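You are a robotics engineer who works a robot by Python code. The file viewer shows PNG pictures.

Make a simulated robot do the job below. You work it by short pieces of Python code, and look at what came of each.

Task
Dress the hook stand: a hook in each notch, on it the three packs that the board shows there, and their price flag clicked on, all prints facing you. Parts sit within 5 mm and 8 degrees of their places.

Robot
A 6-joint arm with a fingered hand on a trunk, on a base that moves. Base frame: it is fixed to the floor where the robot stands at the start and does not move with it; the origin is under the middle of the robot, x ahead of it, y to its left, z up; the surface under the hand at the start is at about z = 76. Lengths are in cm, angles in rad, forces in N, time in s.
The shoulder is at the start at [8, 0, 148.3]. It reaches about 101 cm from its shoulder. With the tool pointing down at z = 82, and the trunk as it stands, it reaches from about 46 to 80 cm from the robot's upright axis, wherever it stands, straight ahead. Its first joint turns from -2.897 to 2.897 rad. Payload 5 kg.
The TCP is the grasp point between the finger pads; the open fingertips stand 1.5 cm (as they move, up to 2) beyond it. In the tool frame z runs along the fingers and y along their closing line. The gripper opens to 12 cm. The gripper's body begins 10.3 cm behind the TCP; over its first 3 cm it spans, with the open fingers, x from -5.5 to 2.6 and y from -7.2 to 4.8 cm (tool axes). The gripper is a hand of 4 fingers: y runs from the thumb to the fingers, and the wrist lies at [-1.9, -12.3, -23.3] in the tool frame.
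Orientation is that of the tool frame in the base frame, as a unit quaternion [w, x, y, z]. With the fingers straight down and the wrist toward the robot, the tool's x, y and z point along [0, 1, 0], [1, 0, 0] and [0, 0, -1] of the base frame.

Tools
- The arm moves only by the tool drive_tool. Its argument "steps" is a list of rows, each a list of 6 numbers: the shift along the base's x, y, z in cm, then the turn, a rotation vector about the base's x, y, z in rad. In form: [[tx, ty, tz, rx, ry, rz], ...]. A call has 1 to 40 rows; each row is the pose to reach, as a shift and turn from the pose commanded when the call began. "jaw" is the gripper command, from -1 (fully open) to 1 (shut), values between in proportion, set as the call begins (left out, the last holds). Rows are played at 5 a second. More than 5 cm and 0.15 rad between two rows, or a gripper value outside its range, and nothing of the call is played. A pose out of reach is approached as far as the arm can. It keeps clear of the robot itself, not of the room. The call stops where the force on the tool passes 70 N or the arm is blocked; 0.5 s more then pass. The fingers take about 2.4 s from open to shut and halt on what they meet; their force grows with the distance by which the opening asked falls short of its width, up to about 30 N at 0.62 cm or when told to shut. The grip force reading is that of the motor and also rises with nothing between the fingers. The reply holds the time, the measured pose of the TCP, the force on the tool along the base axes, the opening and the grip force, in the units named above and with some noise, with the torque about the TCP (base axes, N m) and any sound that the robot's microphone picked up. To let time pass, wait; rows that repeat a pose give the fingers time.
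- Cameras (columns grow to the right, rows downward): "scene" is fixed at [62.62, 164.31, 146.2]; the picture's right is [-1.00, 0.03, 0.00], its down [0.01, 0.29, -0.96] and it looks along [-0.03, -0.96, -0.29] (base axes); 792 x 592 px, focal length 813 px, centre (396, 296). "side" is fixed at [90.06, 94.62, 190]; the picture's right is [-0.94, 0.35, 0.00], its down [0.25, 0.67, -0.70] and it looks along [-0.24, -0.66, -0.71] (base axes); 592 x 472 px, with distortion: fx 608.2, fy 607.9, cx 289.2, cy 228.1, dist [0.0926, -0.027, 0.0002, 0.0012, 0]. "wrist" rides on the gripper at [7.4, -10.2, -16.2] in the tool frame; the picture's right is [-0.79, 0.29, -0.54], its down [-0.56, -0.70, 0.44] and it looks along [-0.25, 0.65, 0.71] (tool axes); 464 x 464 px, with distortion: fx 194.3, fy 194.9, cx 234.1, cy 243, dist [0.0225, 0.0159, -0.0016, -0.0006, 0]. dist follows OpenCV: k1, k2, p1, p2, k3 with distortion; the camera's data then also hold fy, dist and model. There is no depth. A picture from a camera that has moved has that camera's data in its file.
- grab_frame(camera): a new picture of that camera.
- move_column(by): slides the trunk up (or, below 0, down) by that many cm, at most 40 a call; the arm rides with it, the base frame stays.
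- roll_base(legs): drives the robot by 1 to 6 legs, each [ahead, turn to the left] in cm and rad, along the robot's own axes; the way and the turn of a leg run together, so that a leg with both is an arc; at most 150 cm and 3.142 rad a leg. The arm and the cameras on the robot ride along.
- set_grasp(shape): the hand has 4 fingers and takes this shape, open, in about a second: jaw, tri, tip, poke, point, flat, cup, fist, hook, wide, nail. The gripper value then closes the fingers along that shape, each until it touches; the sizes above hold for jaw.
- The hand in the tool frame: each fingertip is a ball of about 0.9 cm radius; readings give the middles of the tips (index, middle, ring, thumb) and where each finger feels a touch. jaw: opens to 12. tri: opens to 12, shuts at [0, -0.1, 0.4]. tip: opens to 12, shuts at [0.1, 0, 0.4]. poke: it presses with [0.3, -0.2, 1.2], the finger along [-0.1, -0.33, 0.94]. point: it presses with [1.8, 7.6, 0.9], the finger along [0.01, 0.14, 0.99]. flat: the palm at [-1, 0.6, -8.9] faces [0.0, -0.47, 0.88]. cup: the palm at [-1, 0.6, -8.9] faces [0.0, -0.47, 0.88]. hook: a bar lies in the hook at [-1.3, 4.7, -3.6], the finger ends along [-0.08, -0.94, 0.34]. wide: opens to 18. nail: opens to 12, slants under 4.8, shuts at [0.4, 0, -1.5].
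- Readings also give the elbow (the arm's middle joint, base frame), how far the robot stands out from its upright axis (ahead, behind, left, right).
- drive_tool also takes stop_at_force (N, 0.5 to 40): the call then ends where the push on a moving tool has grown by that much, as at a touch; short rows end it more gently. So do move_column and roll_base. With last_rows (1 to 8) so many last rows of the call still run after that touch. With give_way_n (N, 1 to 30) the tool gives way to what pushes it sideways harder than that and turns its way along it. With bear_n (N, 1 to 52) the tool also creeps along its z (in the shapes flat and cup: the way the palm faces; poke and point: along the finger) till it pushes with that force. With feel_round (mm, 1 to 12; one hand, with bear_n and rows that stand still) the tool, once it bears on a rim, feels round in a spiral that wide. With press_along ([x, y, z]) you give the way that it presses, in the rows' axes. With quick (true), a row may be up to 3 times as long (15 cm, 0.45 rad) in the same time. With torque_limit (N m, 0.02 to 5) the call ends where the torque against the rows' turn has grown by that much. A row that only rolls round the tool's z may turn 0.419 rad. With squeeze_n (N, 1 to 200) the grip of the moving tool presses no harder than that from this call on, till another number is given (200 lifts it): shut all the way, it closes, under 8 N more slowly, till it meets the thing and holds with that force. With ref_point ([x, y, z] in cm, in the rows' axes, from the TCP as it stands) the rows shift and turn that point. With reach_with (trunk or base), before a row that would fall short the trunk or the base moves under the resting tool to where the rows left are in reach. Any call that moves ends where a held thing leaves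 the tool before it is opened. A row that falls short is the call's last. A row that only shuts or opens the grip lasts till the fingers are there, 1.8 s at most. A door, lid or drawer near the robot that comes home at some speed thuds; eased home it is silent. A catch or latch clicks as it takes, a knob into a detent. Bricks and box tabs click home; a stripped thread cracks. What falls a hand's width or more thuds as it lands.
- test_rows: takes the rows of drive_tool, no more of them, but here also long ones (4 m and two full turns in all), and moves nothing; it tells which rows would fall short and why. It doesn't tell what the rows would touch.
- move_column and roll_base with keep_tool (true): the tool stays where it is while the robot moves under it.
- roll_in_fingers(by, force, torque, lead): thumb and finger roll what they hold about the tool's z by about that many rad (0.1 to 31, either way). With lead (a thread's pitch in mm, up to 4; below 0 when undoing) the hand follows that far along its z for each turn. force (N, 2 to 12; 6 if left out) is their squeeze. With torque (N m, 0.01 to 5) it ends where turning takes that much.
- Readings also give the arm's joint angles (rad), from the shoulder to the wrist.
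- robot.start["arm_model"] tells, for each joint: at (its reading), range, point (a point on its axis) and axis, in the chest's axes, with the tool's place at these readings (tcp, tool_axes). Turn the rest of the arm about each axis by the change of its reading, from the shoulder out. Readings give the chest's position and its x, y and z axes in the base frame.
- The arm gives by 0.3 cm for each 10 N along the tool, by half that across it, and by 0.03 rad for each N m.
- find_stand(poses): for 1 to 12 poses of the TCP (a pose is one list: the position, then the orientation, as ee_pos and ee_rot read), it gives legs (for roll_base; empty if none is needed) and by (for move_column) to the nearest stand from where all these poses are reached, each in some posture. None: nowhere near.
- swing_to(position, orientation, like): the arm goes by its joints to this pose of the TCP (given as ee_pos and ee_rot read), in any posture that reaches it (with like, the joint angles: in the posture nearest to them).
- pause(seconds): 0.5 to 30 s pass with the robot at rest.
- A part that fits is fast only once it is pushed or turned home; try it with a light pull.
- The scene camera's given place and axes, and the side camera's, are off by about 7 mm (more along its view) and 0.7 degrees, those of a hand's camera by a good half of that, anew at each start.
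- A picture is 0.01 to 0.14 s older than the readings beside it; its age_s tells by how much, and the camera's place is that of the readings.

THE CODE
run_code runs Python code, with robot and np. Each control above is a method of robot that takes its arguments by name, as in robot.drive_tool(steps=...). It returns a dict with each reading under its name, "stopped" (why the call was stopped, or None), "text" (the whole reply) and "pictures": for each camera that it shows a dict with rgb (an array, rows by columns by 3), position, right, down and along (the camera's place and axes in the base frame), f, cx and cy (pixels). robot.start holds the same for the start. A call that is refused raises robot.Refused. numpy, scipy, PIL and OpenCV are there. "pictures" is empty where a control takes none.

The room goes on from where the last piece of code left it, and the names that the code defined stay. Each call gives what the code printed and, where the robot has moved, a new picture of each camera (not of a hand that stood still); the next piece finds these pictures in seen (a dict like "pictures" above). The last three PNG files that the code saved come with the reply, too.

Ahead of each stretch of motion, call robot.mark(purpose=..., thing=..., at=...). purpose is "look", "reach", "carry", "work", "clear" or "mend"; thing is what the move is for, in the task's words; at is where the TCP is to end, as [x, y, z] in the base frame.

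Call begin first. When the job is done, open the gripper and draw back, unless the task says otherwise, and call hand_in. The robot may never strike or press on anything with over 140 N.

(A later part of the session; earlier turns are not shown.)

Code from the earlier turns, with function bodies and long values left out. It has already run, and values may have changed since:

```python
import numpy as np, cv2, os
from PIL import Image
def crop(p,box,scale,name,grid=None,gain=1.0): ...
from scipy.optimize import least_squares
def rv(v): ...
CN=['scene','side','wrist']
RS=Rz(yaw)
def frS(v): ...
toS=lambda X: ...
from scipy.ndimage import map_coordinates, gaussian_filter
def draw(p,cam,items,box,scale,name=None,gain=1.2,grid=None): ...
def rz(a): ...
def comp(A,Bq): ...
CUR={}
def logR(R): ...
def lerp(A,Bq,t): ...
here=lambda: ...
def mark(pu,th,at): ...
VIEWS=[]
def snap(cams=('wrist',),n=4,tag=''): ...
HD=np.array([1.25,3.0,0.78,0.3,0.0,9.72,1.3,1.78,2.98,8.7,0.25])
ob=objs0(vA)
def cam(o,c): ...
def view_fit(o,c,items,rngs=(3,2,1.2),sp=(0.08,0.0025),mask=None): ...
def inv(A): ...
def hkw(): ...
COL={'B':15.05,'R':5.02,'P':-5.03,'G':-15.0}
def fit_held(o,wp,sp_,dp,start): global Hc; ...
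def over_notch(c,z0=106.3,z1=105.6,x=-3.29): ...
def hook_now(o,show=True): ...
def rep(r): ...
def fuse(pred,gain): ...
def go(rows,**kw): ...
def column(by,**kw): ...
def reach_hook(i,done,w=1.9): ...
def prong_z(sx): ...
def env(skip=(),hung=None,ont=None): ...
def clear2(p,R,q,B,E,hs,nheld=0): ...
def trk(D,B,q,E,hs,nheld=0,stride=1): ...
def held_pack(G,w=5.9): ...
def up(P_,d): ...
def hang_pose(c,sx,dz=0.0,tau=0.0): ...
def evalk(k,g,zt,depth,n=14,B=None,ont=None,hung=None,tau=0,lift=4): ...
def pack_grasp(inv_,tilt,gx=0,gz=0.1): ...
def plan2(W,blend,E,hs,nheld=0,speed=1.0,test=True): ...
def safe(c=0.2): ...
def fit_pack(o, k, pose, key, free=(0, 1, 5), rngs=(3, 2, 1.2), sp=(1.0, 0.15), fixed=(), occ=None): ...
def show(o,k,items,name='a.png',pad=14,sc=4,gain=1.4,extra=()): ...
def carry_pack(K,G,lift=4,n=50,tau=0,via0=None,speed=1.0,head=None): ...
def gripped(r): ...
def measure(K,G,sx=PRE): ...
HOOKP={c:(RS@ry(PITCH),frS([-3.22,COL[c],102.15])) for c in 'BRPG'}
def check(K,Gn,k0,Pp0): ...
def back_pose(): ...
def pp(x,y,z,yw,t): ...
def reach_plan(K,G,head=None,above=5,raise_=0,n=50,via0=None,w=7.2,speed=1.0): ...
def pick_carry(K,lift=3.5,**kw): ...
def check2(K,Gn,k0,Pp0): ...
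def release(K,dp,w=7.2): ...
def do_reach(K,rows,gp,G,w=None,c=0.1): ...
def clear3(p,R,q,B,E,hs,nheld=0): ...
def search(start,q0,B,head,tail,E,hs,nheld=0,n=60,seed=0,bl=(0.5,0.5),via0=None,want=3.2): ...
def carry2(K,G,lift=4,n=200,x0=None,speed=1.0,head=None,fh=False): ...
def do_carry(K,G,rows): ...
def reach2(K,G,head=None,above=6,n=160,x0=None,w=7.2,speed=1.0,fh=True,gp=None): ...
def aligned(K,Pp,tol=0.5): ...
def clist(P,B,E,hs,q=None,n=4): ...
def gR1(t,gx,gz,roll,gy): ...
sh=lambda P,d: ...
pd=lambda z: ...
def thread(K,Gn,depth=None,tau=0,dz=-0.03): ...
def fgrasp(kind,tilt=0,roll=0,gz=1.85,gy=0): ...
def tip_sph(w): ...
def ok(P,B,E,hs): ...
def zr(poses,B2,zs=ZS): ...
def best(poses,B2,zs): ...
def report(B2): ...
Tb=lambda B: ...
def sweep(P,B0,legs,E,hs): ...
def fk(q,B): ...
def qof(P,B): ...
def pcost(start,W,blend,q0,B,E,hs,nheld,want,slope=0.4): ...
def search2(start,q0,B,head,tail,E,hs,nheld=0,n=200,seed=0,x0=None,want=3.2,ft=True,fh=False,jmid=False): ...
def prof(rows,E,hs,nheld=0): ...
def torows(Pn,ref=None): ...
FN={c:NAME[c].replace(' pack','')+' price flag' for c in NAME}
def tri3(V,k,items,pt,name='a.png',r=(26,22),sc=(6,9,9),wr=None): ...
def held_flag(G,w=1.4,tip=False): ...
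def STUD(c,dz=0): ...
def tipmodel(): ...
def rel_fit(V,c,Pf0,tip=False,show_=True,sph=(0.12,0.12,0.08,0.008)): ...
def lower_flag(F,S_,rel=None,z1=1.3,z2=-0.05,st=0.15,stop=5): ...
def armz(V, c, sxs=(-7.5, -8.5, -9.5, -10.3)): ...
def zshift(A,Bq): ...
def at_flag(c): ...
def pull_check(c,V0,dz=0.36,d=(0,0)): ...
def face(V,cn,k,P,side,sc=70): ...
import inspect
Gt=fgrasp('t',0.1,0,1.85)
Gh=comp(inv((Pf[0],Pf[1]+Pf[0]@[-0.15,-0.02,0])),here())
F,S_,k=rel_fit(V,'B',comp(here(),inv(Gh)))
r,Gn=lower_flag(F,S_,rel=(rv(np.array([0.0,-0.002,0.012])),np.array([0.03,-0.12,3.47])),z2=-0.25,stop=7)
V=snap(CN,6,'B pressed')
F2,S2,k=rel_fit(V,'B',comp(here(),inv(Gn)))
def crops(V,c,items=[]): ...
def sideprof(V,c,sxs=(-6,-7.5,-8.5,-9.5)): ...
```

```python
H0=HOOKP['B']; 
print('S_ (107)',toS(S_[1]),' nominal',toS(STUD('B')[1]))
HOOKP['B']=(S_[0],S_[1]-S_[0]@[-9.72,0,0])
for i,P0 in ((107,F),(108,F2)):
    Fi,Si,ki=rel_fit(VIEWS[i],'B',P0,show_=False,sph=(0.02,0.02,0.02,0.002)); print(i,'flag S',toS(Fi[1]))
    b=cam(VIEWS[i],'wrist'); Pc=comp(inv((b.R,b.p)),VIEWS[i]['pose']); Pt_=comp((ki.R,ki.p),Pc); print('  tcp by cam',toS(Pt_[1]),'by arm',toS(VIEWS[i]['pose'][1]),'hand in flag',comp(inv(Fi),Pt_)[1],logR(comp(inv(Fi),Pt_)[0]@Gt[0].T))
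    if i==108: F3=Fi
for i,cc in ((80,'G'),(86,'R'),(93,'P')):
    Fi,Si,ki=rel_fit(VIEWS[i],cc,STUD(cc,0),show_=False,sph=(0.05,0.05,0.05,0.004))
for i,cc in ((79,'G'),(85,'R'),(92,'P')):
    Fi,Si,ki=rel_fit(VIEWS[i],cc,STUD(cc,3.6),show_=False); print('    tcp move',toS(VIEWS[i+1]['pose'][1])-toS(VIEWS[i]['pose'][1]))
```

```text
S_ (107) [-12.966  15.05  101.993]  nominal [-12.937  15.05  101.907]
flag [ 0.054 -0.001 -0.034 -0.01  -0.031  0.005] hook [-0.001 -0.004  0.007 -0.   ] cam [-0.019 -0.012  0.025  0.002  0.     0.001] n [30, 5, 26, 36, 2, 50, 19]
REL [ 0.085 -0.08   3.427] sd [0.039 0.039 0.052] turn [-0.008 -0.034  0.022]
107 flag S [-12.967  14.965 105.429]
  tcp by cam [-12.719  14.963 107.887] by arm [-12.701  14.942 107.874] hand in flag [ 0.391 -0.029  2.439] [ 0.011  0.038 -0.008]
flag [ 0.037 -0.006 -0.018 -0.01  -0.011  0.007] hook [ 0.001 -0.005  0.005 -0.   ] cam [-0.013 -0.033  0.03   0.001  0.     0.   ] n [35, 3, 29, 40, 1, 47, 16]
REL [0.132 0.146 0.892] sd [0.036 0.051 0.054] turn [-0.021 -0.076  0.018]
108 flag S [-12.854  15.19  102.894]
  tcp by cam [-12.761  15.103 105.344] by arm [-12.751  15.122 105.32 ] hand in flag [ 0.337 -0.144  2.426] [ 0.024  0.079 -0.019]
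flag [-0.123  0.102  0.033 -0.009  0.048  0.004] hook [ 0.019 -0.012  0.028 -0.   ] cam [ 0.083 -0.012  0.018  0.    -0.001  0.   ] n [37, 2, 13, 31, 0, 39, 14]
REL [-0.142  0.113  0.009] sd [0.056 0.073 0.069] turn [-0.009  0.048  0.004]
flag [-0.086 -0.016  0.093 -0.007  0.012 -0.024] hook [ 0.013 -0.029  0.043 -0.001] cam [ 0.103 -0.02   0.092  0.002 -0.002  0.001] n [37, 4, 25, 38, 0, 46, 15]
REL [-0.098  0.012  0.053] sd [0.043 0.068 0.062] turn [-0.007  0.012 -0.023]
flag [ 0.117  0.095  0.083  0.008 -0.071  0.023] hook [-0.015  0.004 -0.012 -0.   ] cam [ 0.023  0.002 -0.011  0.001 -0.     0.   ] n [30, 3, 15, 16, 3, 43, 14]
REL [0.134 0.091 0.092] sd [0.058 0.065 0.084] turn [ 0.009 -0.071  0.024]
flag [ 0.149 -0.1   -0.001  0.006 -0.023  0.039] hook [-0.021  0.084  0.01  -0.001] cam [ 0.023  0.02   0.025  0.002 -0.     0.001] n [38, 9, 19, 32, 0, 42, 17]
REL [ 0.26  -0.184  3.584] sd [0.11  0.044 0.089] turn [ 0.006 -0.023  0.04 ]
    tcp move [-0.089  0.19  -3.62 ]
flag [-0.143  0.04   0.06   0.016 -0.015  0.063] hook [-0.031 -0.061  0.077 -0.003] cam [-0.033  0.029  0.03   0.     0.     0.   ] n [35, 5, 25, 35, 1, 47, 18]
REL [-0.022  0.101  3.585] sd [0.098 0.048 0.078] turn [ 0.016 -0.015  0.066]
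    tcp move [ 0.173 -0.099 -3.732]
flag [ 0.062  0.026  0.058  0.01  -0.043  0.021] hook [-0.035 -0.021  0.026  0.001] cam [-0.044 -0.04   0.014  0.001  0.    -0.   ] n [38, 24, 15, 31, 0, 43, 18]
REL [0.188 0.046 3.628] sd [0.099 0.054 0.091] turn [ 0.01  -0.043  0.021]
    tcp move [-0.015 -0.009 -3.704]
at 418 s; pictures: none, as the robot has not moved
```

```python
out=[draw(VIEWS[i]['wrist'],cam(VIEWS[i],'wrist'),[],(198,255,258,315),8,None,1.5) for i in (106,107,108)]
out2=[]
for i,P_ in ((107,F),(108,F3)):
    k_=cam(VIEWS[i],'scene'); u=k_.proj(P_[1]+[0,0,1.4]); u[0]=k_.proj(S_[1])[0]; u=u.astype(int); out2.append(draw(VIEWS[i]['scene'],k_,[],(u[0]-15,u[1]-15,u[0]+15,u[1]+15),16,None,1.5))
k_=cam(VIEWS[86],'scene'); u=k_.proj(STUD('R',1.4)[1]).astype(int); out2.append(draw(VIEWS[86]['scene'],k_,[],(u[0]-15,u[1]-15,u[0]+15,u[1]+15),16,None,1.5))
Image.fromarray(np.vstack([np.hstack(out),np.hstack(out2)])).save('a.png')
for i in (106,107,108):
    Vi=VIEWS[i]; Pi=fit_pack(Vi,cam(Vi,'wrist'),comp(Vi['pose'],inv(Gh)),'B',free=(0,1,2,3,4,5),sp=(0.12,0.08),rngs=(2,1.5,1.1)); print(Vi['tips'][[0,1,3]].tolist())
```

```text
fit B [-0.053 -0.013 -0.025 -0.013  0.021 -0.028] sd [0.079 0.044 0.111 0.021 0.019 0.032] n [21] med 0.06
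[[1.28, 1.21, 0.48], [-1.24, 1.09, 0.43], [0.01, -1.7, 0.25]]
fit B [-0.032 -0.063 -0.008  0.009 -0.022 -0.004] sd [0.073 0.039 0.109 0.018 0.035 0.033] n [23] med 0.08
[[1.1, 1.12, 0.47], [-1.02, 1.11, 0.58], [0.01, -1.7, 0.25]]
fit B [-0.027  0.027 -0.018 -0.005 -0.008  0.011] sd [0.075 0.039 0.11  0.019 0.034 0.035] n [25] med 0.13
[[1.01, 1.04, 0.45], [-1.22, 1.03, 0.43], [0.01, -1.7, 0.25]]
at 418 s; pictures: a.png
```

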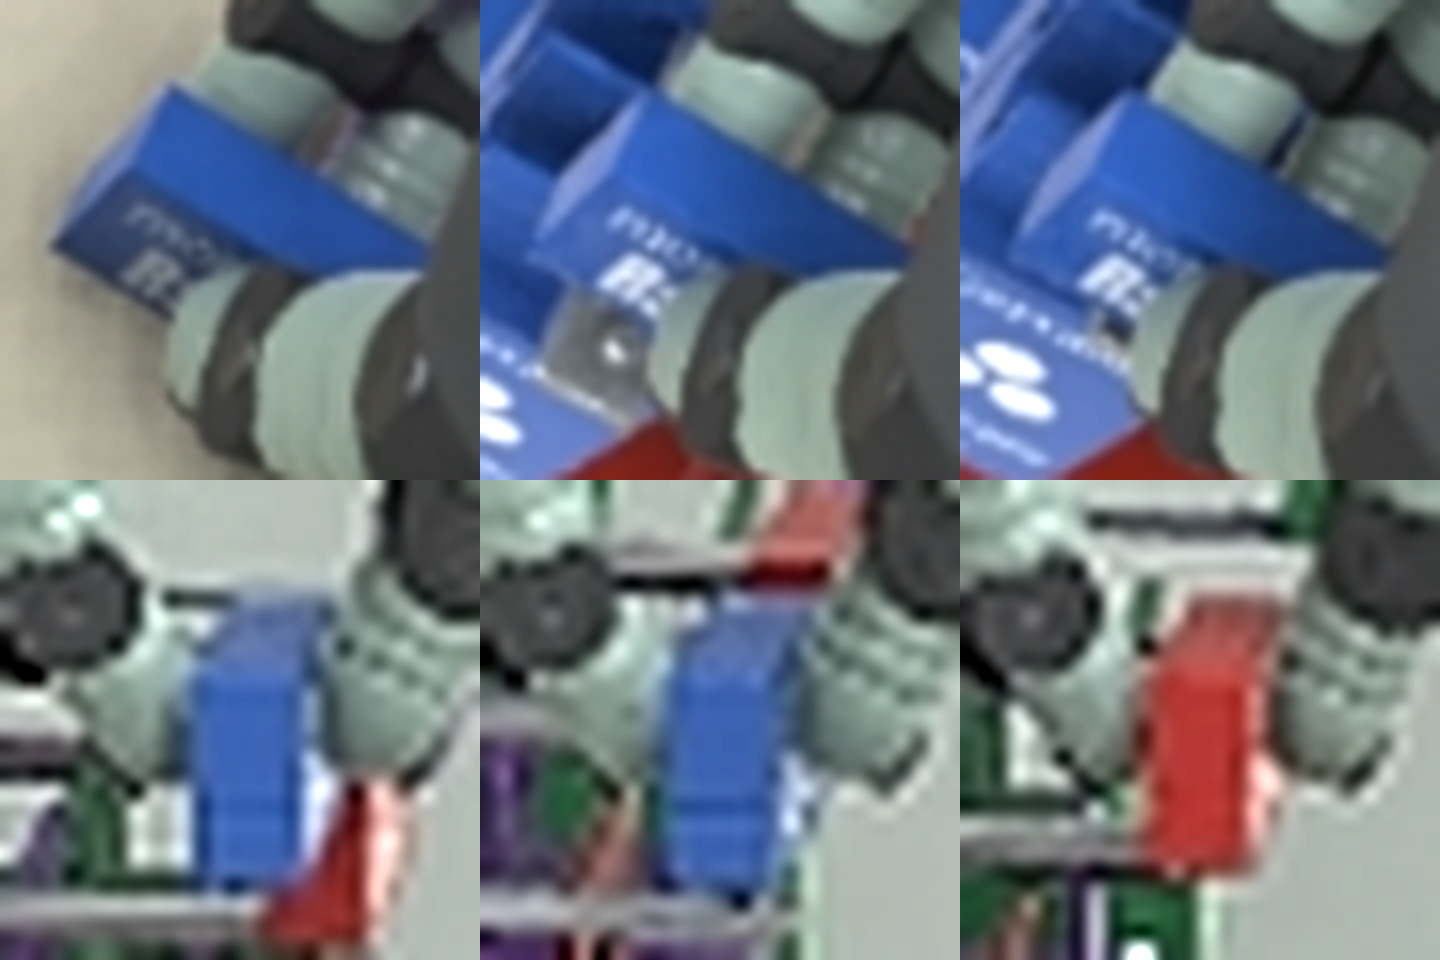

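```python
mark('mend',FN['B'],comp(STUD('B',0),Gh)[1])
Fn=comp(S_,(rv(np.array([-0.012,-0.05,0.012])),np.array([0.01,0.12,0.93])))
Gn=comp(inv(Fn),here()); at=lambda z:comp(comp(S_,(np.eye(3),np.array([0,0,z]))),Gn)
Ps=[up(lerp(here(),at(0.93),0.3),0.25),at(1.25),at(1.15)]+[at(z) for z in np.arange(1.0,-0.26,-0.15)]
rows=torows(Ps); print(np.round(rows,3))
r=go(rows,stop_at_force=7); print('flag rel stud by the arm',comp(inv(S_),comp(here(),inv(Gn)))[1].round(2),len(Ps),'rows',r['torque'])
V=snap(CN,6,'B pressed 2'); F4,S4,k=rel_fit(V,'B',comp(here(),inv(Gn)),sph=(0.03,0.03,0.03,0.002))
```

```text
[[ 0.028 -0.049  0.245  0.005  0.015 -0.004]
 [ 0.084 -0.163  0.305  0.018  0.048 -0.012]
 [ 0.086 -0.163  0.205  0.018  0.048 -0.012]
 [ 0.09  -0.163  0.055  0.018  0.048 -0.012]
 [ 0.094 -0.164 -0.095  0.018  0.048 -0.012]
 [ 0.097 -0.164 -0.245  0.018  0.048 -0.012]
 [ 0.101 -0.165 -0.395  0.018  0.048 -0.012]
 [ 0.105 -0.165 -0.545  0.018  0.048 -0.012]
 [ 0.109 -0.165 -0.695  0.018  0.048 -0.012]
 [ 0.112 -0.166 -0.845  0.018  0.048 -0.012]
 [ 0.116 -0.166 -0.995  0.018  0.048 -0.012]
 [ 0.12  -0.167 -1.145  0.018  0.048 -0.012]]
stop: stopped in row 8: the force on the tool changed by as much a | time 419.8 ee_pos [63.59, -1.1, 105.29] force [-0.9, 0.1, 2.7] grip_width 1.08 gripper_force 12.2 touch [[1.1, 0.52, 0.43], [-1.08, 0.33, 0.47], None, [-0.03, -1.11, 0.29]] | z_trunk 146.02
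flag rel stud by the arm [-0.08 -0.09  0.92] 12 rows [0.01, 0.0, -0.01]
flag [-0.017  0.076  0.08   0.012  0.051 -0.021] hook [-0.    -0.012  0.016 -0.   ] cam [ 0.101 -0.007  0.062  0.002 -0.002  0.001] n [38, 0, 26, 37, 2, 46, 17]
REL [-0.098  0.001  0.982] sd [0.042 0.054 0.053] turn [ 0.007  0.054 -0.019]
at 420 s; pictures: scene, wrist, side, a.png
```

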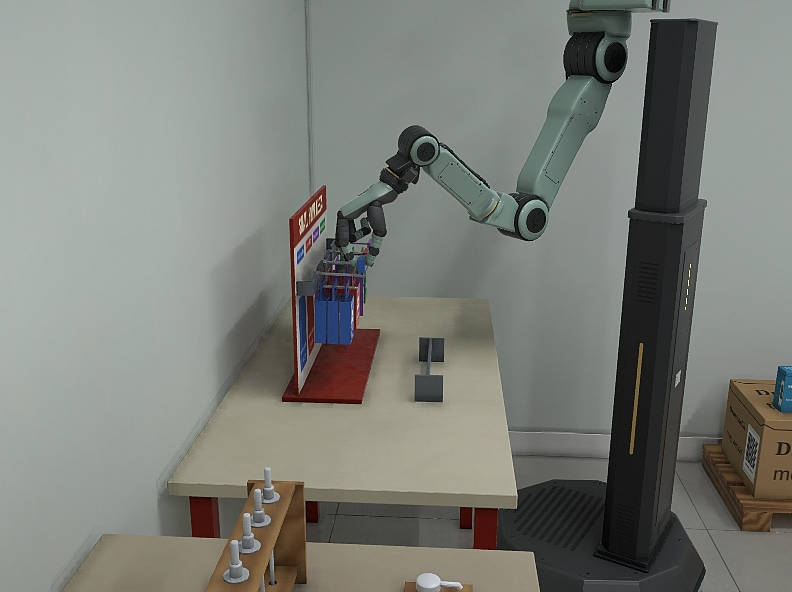

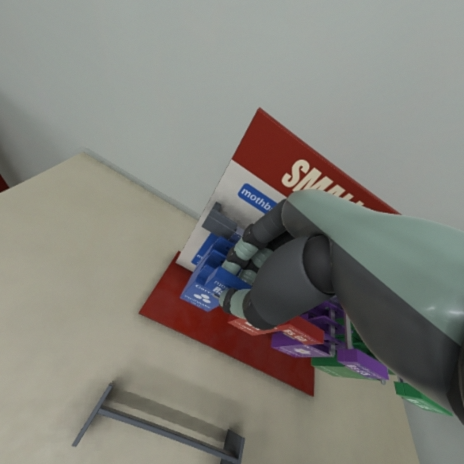

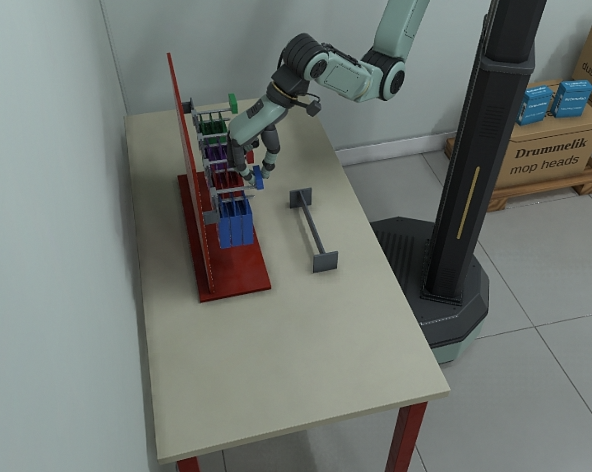

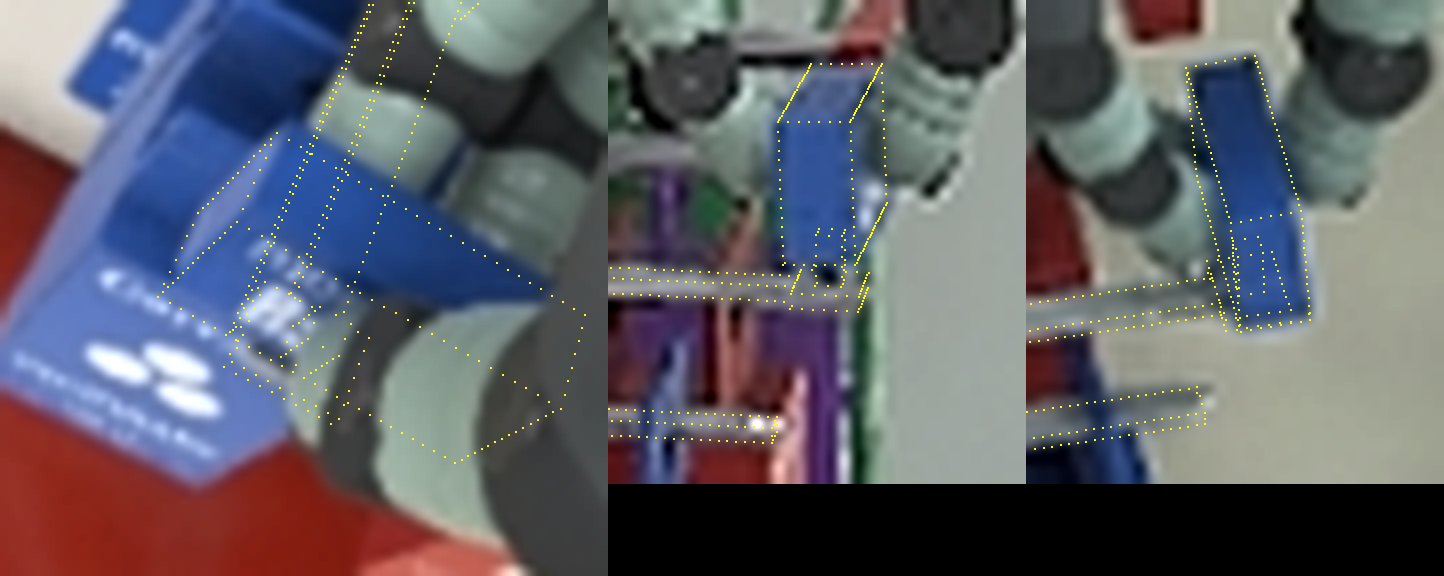

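```python
import cv2
def patch_shift(A,Bq,box,sc=1):
    a=A['wrist']['rgb'].astype(np.float32); b=Bq['wrist']['rgb'].astype(np.float32)
    ys,xs=np.mgrid[box[1]:box[3],box[0]:box[2]].astype(float); best=None
    ta=np.stack([map_coordinates(a[...,i],[ys,xs],order=3) for i in range(3)],-1); ta=(ta-ta.mean((0,1)))/ta.std()
    def f(d):
        tb=np.stack([map_coordinates(b[...,i],[ys+d[1],xs+d[0]],order=3) for i in range(3)],-1); tb=(tb-tb.mean((0,1)))/tb.std(); return (ta-tb).ravel()
    s=least_squares(f,[0.,0.],diff_step=None,x_scale=1); return s.x.round(2),round(float(np.sqrt((s.fun**2).mean())),2)
for j in (108,109):
    print(j,'Rs',patch_shift(VIEWS[107],VIEWS[j],(212,285,219,292)),'moth',patch_shift(VIEWS[107],VIEWS[j],(213,279,222,287)),'top corner',patch_shift(VIEWS[107],VIEWS[j],(216,264,226,272)),'top edge',patch_shift(VIEWS[107],VIEWS[j],(228,271,243,281)),'thumb',patch_shift(VIEWS[107],VIEWS[j],(221,292,240,310)))
out=[draw(VIEWS[i]['wrist'],cam(VIEWS[i],'wrist'),[],(198,255,258,315),8,None,1.5) for i in (107,108,109)]
out2=[]
for i,P_ in ((107,F),(108,F3),(109,F4)):
    k_=cam(VIEWS[i],'scene'); u=k_.proj(P_[1]+[0,0,1.2]); u[0]=k_.proj(S_[1])[0]; u=u.astype(int); out2.append(draw(VIEWS[i]['scene'],k_,[(tipmodel(),*HOOKP['B'])],(u[0]-15,u[1]-15,u[0]+15,u[1]+15),16,None,1.5))
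Image.fromarray(np.vstack([np.hstack(out),np.hstack(out2)])).save('a.png')
k_=cam(VIEWS[109],'wrist'); Pp=comp(F4,(np.eye(3),np.array([-0.69,1.4,0.7])))[1]
for nm,d in (('x',RS[:,0]),('y',RS[:,1]),('z',RS[:,2])): print('px per mm',nm,(k_.proj(Pp+0.1*d)-k_.proj(Pp)).round(2))
for i in (107,108,109):
    kk=view_fit(VIEWS[i],'wrist',[ob['S']],sp=(0.15,0.004)); b=cam(VIEWS[i],'wrist'); Pt_=comp((kk.R,kk.p),comp(inv((b.R,b.p)),VIEWS[i]['pose'])); Fr=comp(inv(S_),comp(Pt_,inv(Gh))); print(i,'rigid flag by cam',Fr[1],logR(Fr[0]))
```

```text
108 Rs (array([0.17, 0.06]), 0.09) moth (array([0.03, 0.16]), 0.13) top corner (array([0.52, 0.54]), 0.21) top edge (array([0.9 , 0.93]), 0.46) thumb (array([-0.02,  0.13]), 0.06)
109 Rs (array([0.01, 0.03]), 0.08) moth (array([ 0.05, -0.12]), 0.12) top corner (array([0.44, 0.37]), 0.22) top edge (array([1.01, 0.84]), 0.44) thumb (array([-0.07,  0.18]), 0.1)
px per mm x [ 0.34 -0.83]
px per mm y [-0.82 -0.44]
px per mm z [ 0.35 -0.29]
view [-0.097  0.061 -0.01   0.     0.003  0.004] med 0.12 149
107 rigid flag by cam [0.076 0.062 3.486] [-0.     0.007  0.01 ]
view [-0.061  0.074  0.034  0.     0.003 -0.001] med 0.2 189
108 rigid flag by cam [-0.022  0.208  0.982] [ 0.001  0.006 -0.011]
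view [-0.027  0.068 -0.04   0.     0.001  0.005] med 0.14 154
109 rigid flag by cam [-0.01   0.062  0.908] [ 0.008  0.058 -0.015]
at 420 s; pictures: a.png
```

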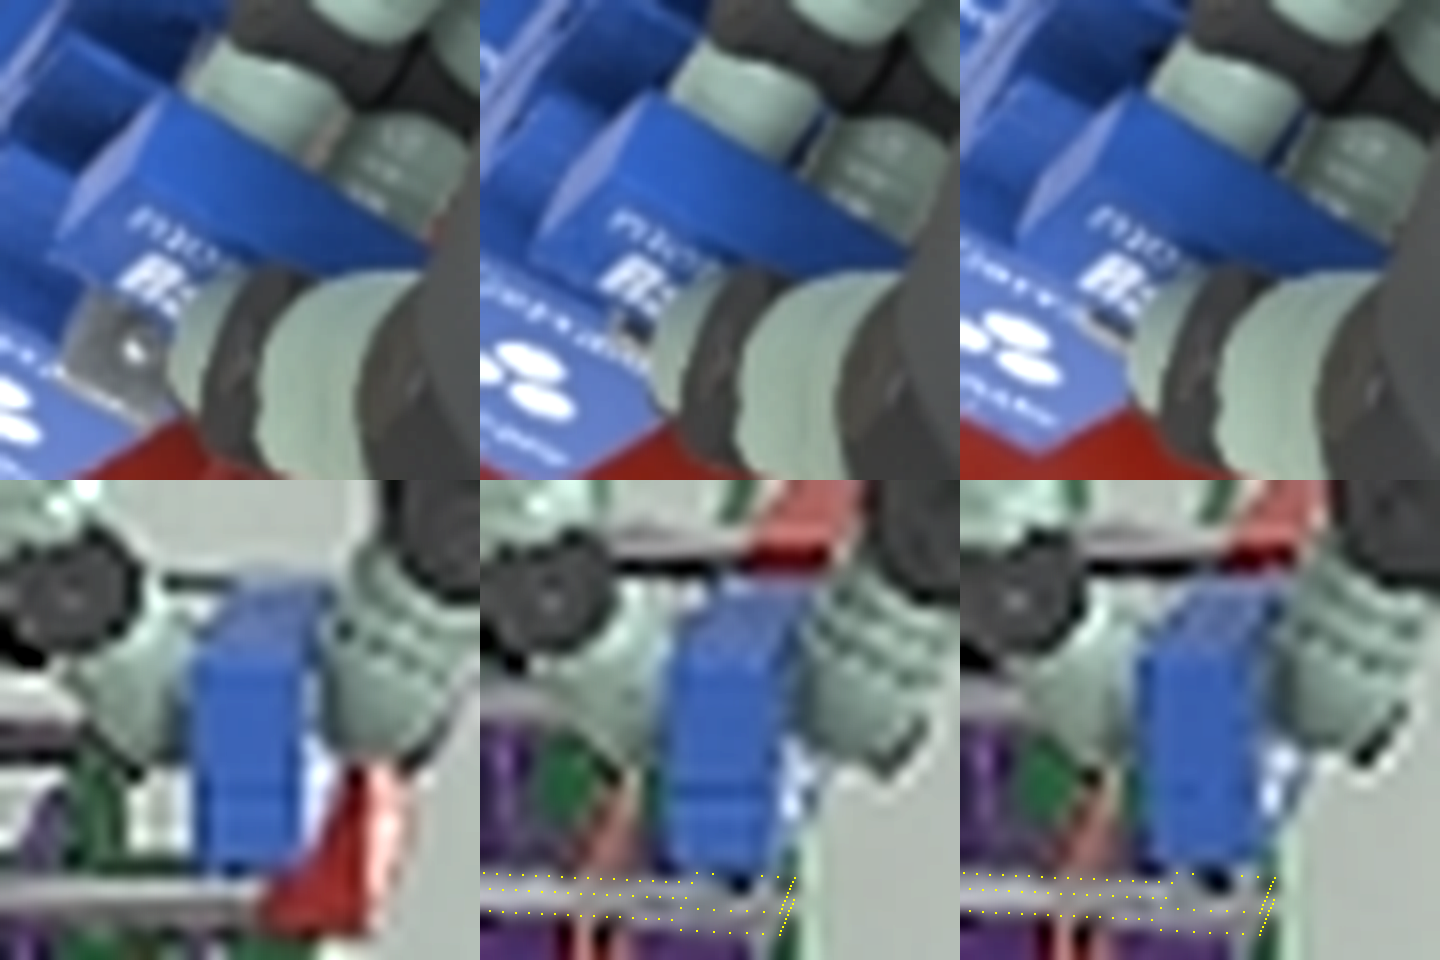

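```python
Fn=comp(S_,(rv(np.array([0.007,0.035,-0.012])),np.array([-0.17,-0.08,0.93])))
Gn=comp(inv(Fn),here()); at=lambda z:comp(comp(S_,(np.eye(3),np.array([0,0,z]))),Gn)
Ps=[up(lerp(here(),at(0.93),0.3),0.25),at(1.25),at(1.15)]+[at(z) for z in np.arange(1.0,-0.26,-0.15)]
rows=torows(Ps); print(np.round(rows[:4],3))
r=go(rows,stop_at_force=7); print('flag rel stud by the arm',comp(inv(S_),comp(here(),inv(Gn)))[1].round(2),len(Ps),'rows',r['torque'])
V=snap(CN,6,'B pressed 3'); F5,S5,k=rel_fit(V,'B',comp(here(),inv(Gn)),sph=(0.03,0.03,0.03,0.002))
kk=view_fit(V,'wrist',[ob['S']],sp=(0.15,0.004)); b=cam(V,'wrist'); Pt_=comp((kk.R,kk.p),comp(inv((b.R,b.p)),V['pose'])); Fr=comp(inv(S_),comp(Pt_,inv(Gh))); print('rigid flag by cam',Fr[1],logR(Fr[0]))
```

```text
[[ 0.029  0.028  0.256 -0.003 -0.01   0.004]
 [ 0.09   0.093  0.339 -0.011 -0.034  0.012]
 [ 0.092  0.093  0.239 -0.011 -0.034  0.012]
 [ 0.096  0.092  0.089 -0.011 -0.034  0.012]]
stop: stopped in row 9: the force on the tool changed by as much a | time 422.1 ee_pos [63.81, -0.97, 105.25] force [-0.4, -0.5, 2.1] grip_width 1.03 gripper_force 12.3 touch [[1.15, 0.59, 0.37], [-1.13, 0.36, 0.39], None, [-0.03, -1.05, 0.29]] | z_trunk 146.02
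flag rel stud by the arm [0.12 0.06 0.87] 12 rows [0.0, -0.01, 0.0]
flag [ 0.055  0.043  0.039 -0.003 -0.016 -0.007] hook [-0.001 -0.012  0.013 -0.   ] cam [ 0.025 -0.053  0.053  0.001 -0.     0.001] n [32, 1, 26, 38, 0, 49, 15]
REL [0.175 0.112 0.892] sd [0.048 0.055 0.06 ] turn [-0.001 -0.017 -0.01 ]
view [-0.069  0.035  0.063 -0.     0.002  0.002] med 0.14 151
rigid flag by cam [0.201 0.127 0.947] [ 0.002  0.023 -0.01 ]
at 422 s; pictures: scene, wrist, side, a.png
```

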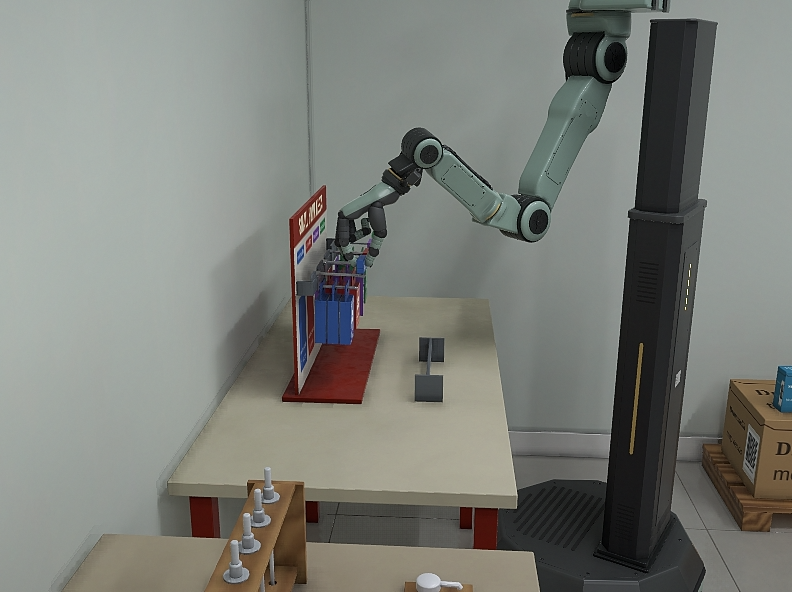

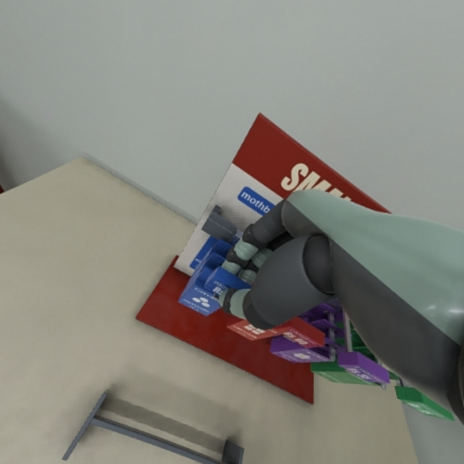

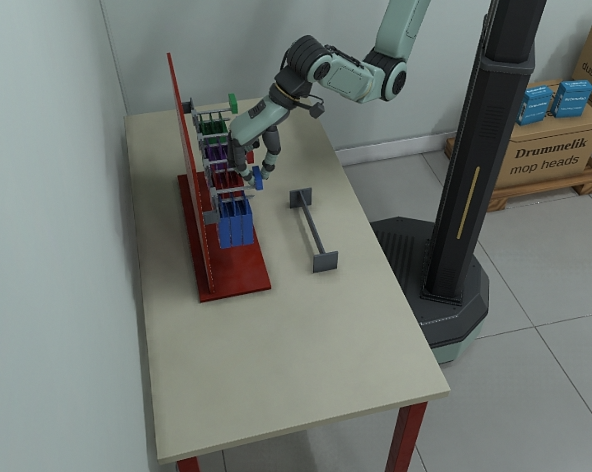

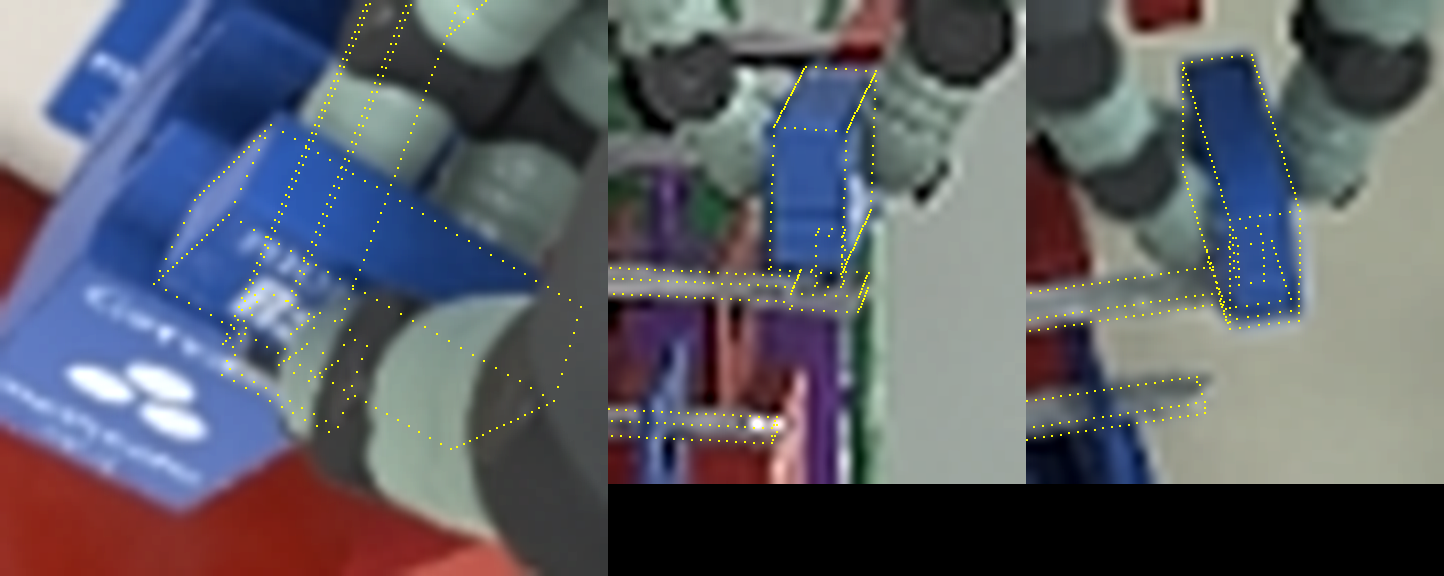

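```python
import linecache
ks=sorted([k_ for k_ in linecache.cache if k_.startswith('code')],key=lambda s:int(s[4:]))
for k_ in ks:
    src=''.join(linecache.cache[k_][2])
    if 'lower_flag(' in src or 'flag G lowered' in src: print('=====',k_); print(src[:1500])
Vs=VIEWS[70]; kk=cam(Vs,'wrist'); out=[]
for cc in 'BRPG':
    P=STUD(cc,0.5)[1]; d=np.linalg.norm(P-kk.p); u=kk.proj(P).astype(int); print(cc,d,u)
    if 20<u[0]<444 and 20<u[1]<444: out.append(draw(Vs['wrist'],kk,[],(u[0]-18,u[1]-18,u[0]+18,u[1]+18),12,None,1.4))
Image.fromarray(np.hstack(out)).save('a.png')
Vs=VIEWS[78]; out=[]
for cn in ('scene','side'):
    kk=cam(Vs,cn); row=[]
    for cc in 'BRPG':
        u=kk.proj(STUD(cc,0.5)[1]).astype(int); row.append(draw(Vs[cn],kk,[],(u[0]-9,u[1]-9,u[0]+9,u[1]+9),20,None,1.3))
    out.append(np.hstack(row))
Image.fromarray(np.vstack(out)).save('b.png')
```

```text
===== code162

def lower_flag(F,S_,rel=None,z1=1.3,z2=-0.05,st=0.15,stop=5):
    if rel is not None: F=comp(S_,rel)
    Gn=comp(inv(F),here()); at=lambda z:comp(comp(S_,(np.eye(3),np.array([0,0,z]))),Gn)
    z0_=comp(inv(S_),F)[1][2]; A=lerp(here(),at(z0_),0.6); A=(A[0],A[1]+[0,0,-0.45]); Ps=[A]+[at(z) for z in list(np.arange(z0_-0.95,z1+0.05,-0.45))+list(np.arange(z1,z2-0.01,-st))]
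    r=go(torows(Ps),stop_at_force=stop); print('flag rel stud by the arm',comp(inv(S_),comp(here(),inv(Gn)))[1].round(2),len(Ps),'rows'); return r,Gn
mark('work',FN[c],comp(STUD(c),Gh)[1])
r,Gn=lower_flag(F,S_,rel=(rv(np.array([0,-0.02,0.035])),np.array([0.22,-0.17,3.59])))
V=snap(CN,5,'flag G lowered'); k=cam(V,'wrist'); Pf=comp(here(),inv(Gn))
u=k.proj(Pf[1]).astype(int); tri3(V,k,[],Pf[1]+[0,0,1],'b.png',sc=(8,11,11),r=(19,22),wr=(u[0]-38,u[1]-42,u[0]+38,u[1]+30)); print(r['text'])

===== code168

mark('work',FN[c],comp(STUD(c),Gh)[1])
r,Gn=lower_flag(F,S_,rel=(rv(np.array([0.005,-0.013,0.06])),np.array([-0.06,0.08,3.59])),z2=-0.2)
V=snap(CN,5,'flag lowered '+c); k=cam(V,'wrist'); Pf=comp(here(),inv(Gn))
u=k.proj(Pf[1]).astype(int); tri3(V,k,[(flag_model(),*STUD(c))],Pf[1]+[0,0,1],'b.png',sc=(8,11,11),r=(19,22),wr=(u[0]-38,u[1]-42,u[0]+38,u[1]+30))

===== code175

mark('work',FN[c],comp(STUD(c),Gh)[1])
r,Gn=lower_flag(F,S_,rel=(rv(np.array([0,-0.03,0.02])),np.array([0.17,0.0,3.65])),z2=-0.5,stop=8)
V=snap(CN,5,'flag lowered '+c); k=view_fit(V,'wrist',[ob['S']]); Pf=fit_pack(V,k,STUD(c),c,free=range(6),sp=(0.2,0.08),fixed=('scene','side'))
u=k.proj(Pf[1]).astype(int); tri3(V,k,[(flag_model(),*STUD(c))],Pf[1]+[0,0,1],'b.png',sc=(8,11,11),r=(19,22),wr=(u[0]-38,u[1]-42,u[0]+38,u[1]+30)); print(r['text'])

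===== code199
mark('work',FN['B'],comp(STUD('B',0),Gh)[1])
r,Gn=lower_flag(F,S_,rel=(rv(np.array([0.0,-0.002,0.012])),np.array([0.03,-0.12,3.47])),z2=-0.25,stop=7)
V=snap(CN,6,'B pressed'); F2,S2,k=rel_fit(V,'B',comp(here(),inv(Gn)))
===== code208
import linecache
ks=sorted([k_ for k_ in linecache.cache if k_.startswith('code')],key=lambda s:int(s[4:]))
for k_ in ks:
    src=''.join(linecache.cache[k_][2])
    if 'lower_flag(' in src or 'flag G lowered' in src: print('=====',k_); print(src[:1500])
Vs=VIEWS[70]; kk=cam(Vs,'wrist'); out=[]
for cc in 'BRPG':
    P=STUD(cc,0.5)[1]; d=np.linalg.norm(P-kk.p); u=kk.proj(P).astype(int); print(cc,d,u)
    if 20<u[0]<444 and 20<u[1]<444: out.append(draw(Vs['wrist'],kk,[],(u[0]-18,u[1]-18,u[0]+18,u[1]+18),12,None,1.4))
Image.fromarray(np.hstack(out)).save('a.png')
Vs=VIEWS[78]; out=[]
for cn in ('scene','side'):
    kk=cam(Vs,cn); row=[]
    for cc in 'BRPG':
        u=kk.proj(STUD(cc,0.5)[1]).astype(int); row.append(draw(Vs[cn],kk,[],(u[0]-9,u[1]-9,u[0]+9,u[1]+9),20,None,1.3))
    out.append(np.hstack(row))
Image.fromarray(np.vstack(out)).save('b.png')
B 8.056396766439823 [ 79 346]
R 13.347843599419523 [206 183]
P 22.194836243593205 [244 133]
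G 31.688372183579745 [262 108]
at 422 s; pictures: a.png, b.png
```

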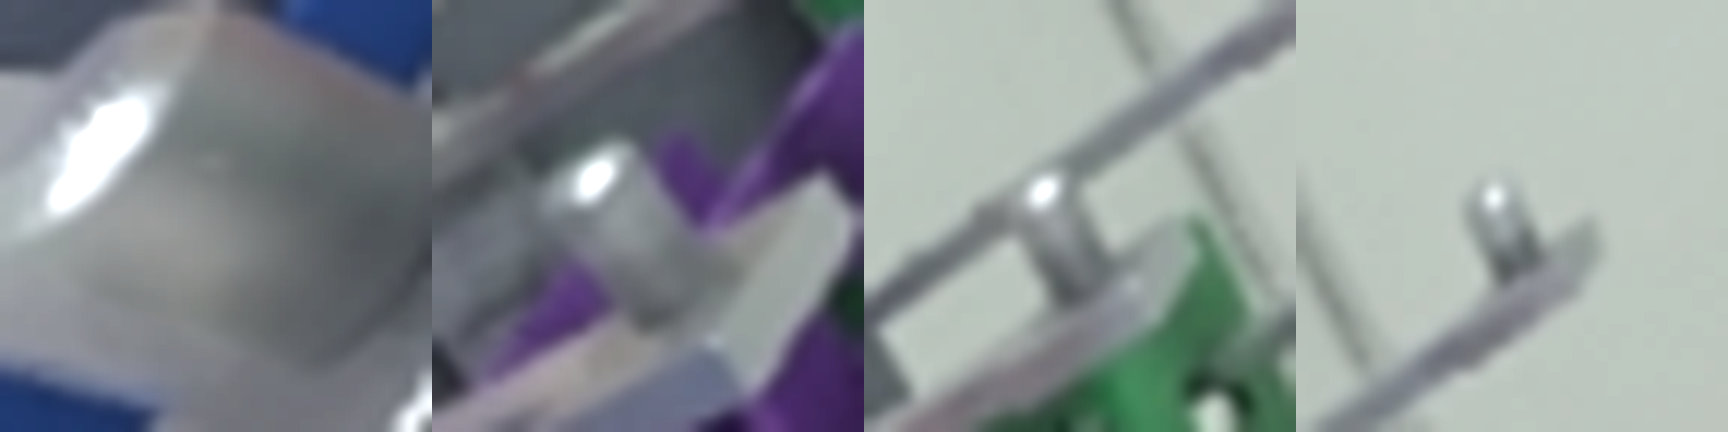

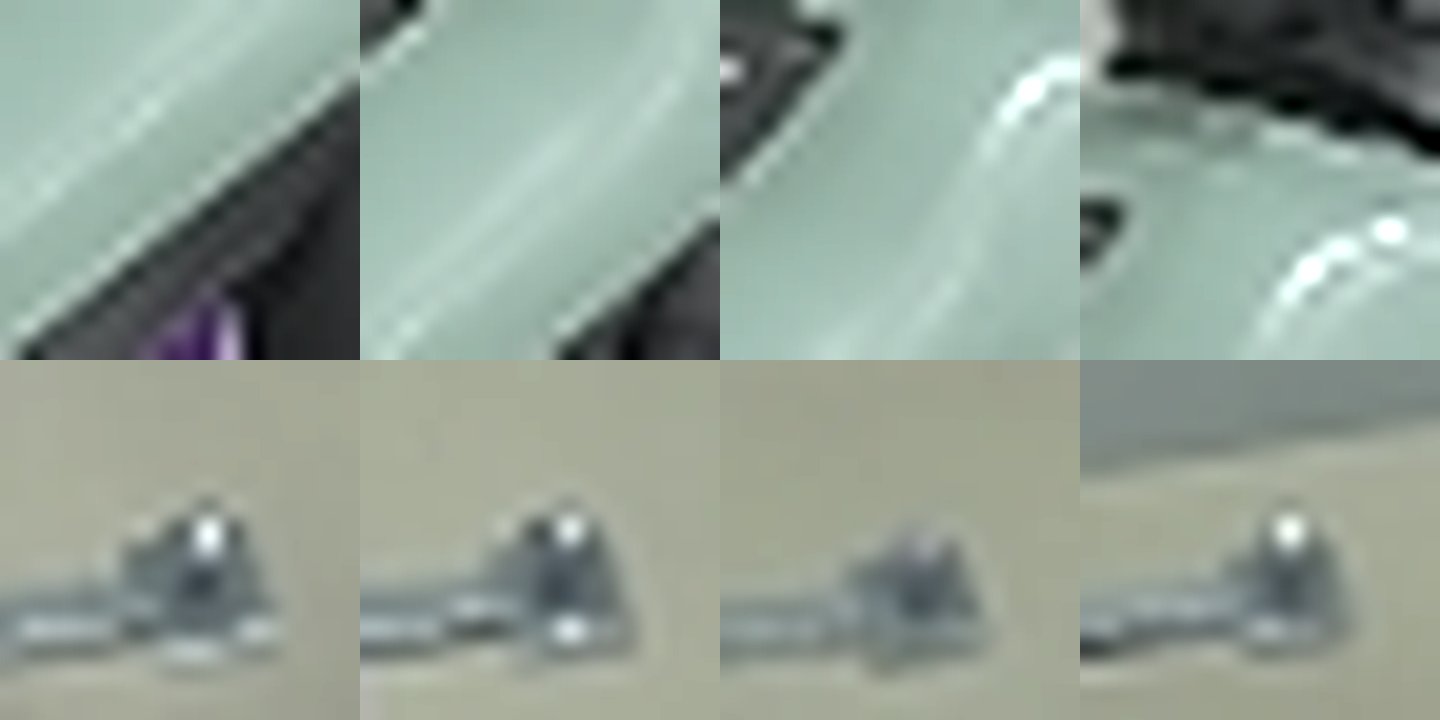

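```python
print(HD)
out=[]
for i in (107,108,109,110):
    out.append(crop(VIEWS[i]['wrist'],(201,275,231,311),15,None,5,1.5))
Image.fromarray(np.hstack(out)).save('a.png')
out=[]
for i in (79,85,92,106):
    out.append(crop(VIEWS[i]['wrist'],(201,275,231,311),15,None,5,1.5))
Image.fromarray(np.hstack(out)).save('b.png')
```

```text
[1.25 3.   0.78 0.3  0.   9.72 1.3  1.78 2.98 8.7  0.25]
at 422 s; pictures: a.png, b.png
```

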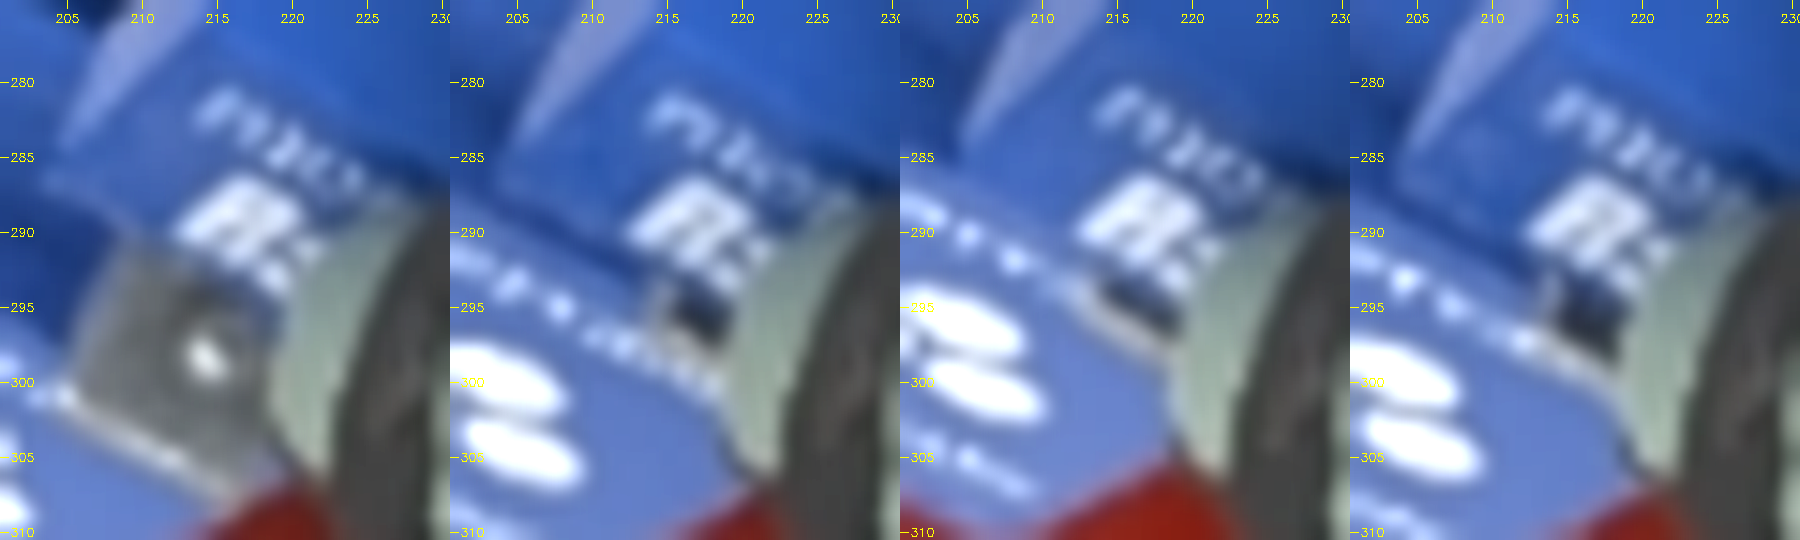

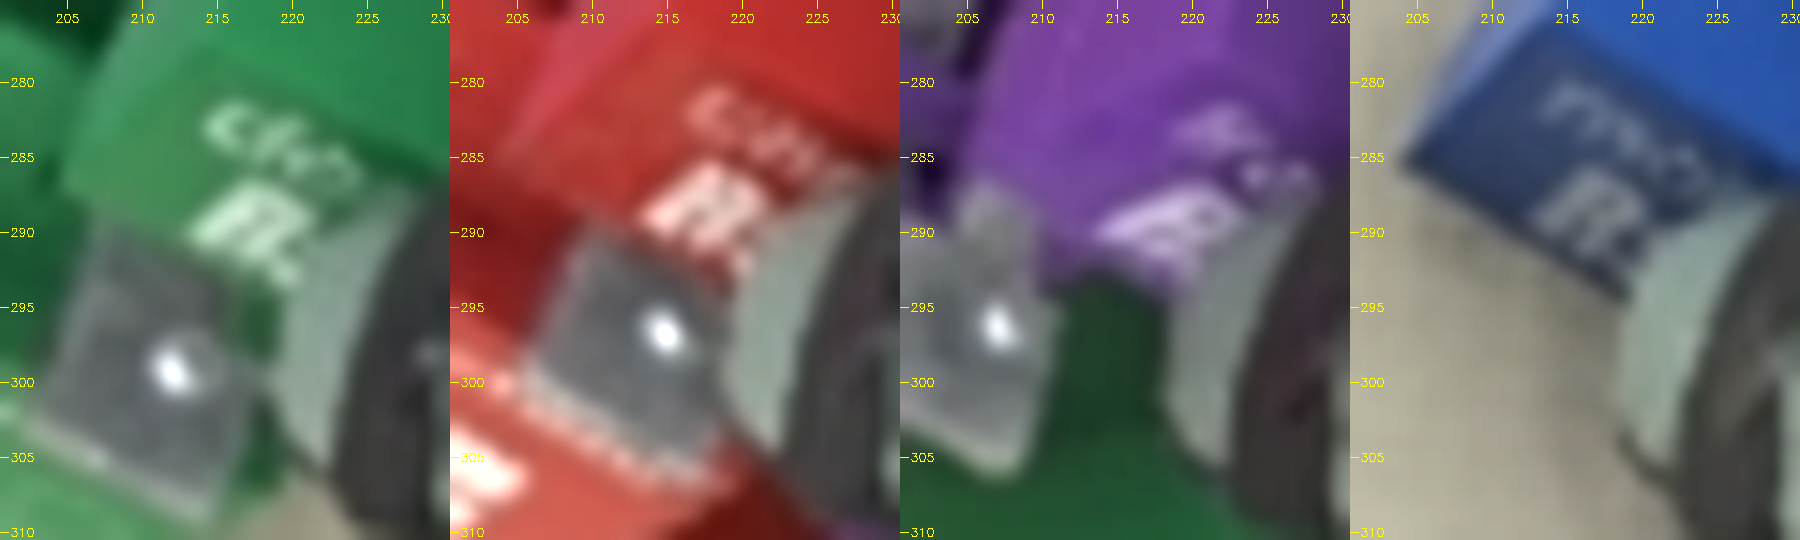

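```python
def onplane(k_,uv,z,P0):
    s=least_squares(lambda x:k_.proj(np.array([x[0],x[1],z]))-np.array(uv),P0[:2]); return toS(np.array([*s.x,z]))
D={107:((205.6,300.3),(203.6,286.6),0.95+2.54,'B'),108:((214.6,295.6),(203.7,286.7),0.95,'B'),109:((212.8,293.5),(203.6,286.5),0.95,'B'),110:((213.5,295.7),(203.7,286.7),0.95,'B'),
   79:((202.8,301.9),(204.6,286.8),3.58,'G'),85:((205.6,298.8),(204.6,286.2),3.63,'R')}
for i,(pc,fc,dz,cc) in D.items():
    k_=cam(VIEWS[i],'wrist'); z0=STUD(cc)[1][2]; a=onplane(k_,pc,z0,STUD(cc)[1]); b=onplane(k_,fc,z0+dz,STUD(cc)[1])
    yaw={107:0.012,108:-0.005,109:-0.012,110:-0.005,79:0.035,85:0.06}[i]
    off=(b+rz(yaw)@[0.685,-2.39,0])-(a+[0.65,-0.89,0]); print(i,cc,'flag - stud',off[:2].round(2),'plate corner',a.round(2))
    if i in (79,85):
        P0=VIEWS[i]['pose']; P1=VIEWS[i+1]['pose']; Fb=(RS@rz(yaw),frS(b+rz(yaw)@[0.685,-2.39,0])); F1=comp(P1,comp(inv(P0),Fb)); print('    seated by the arm',(toS(F1[1])-(a+[0.65,-0.89,0])).round(2))
    if i==107:
        P0=VIEWS[i]['pose']; Fb=(RS@rz(yaw),frS(b+rz(yaw)@[0.685,-2.39,0]))
        for j in (108,109,110):
            F1=comp(VIEWS[j]['pose'],comp(inv(P0),Fb)); print('    ',j,'by the arm',(toS(F1[1])-(a+[0.65,-0.89,0])).round(2))
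```

```text
107 B flag - stud [-0.29  0.09] plate corner [-13.31  15.7  101.99]
     108 by the arm [-0.34  0.27  0.94]
     109 by the arm [-0.43  0.07  0.92]
     110 by the arm [-0.14  0.2   0.87]
108 B flag - stud [-0.15  0.23] plate corner [-13.5   15.86 101.99]
109 B flag - stud [-0.19 -0.04] plate corner [-13.47  15.83 101.99]
110 B flag - stud [-0.05  0.11] plate corner [-13.41  15.9  101.99]
79 G flag - stud [ 0.04 -0.24] plate corner [-13.52 -14.11 101.91]
    seated by the arm [-0.09 -0.04 -0.04]
85 R flag - stud [-0.36 -0.02] plate corner [-13.45   5.83 101.91]
    seated by the arm [-0.21 -0.11 -0.1 ]
at 422 s; pictures: none, as the robot has not moved
```

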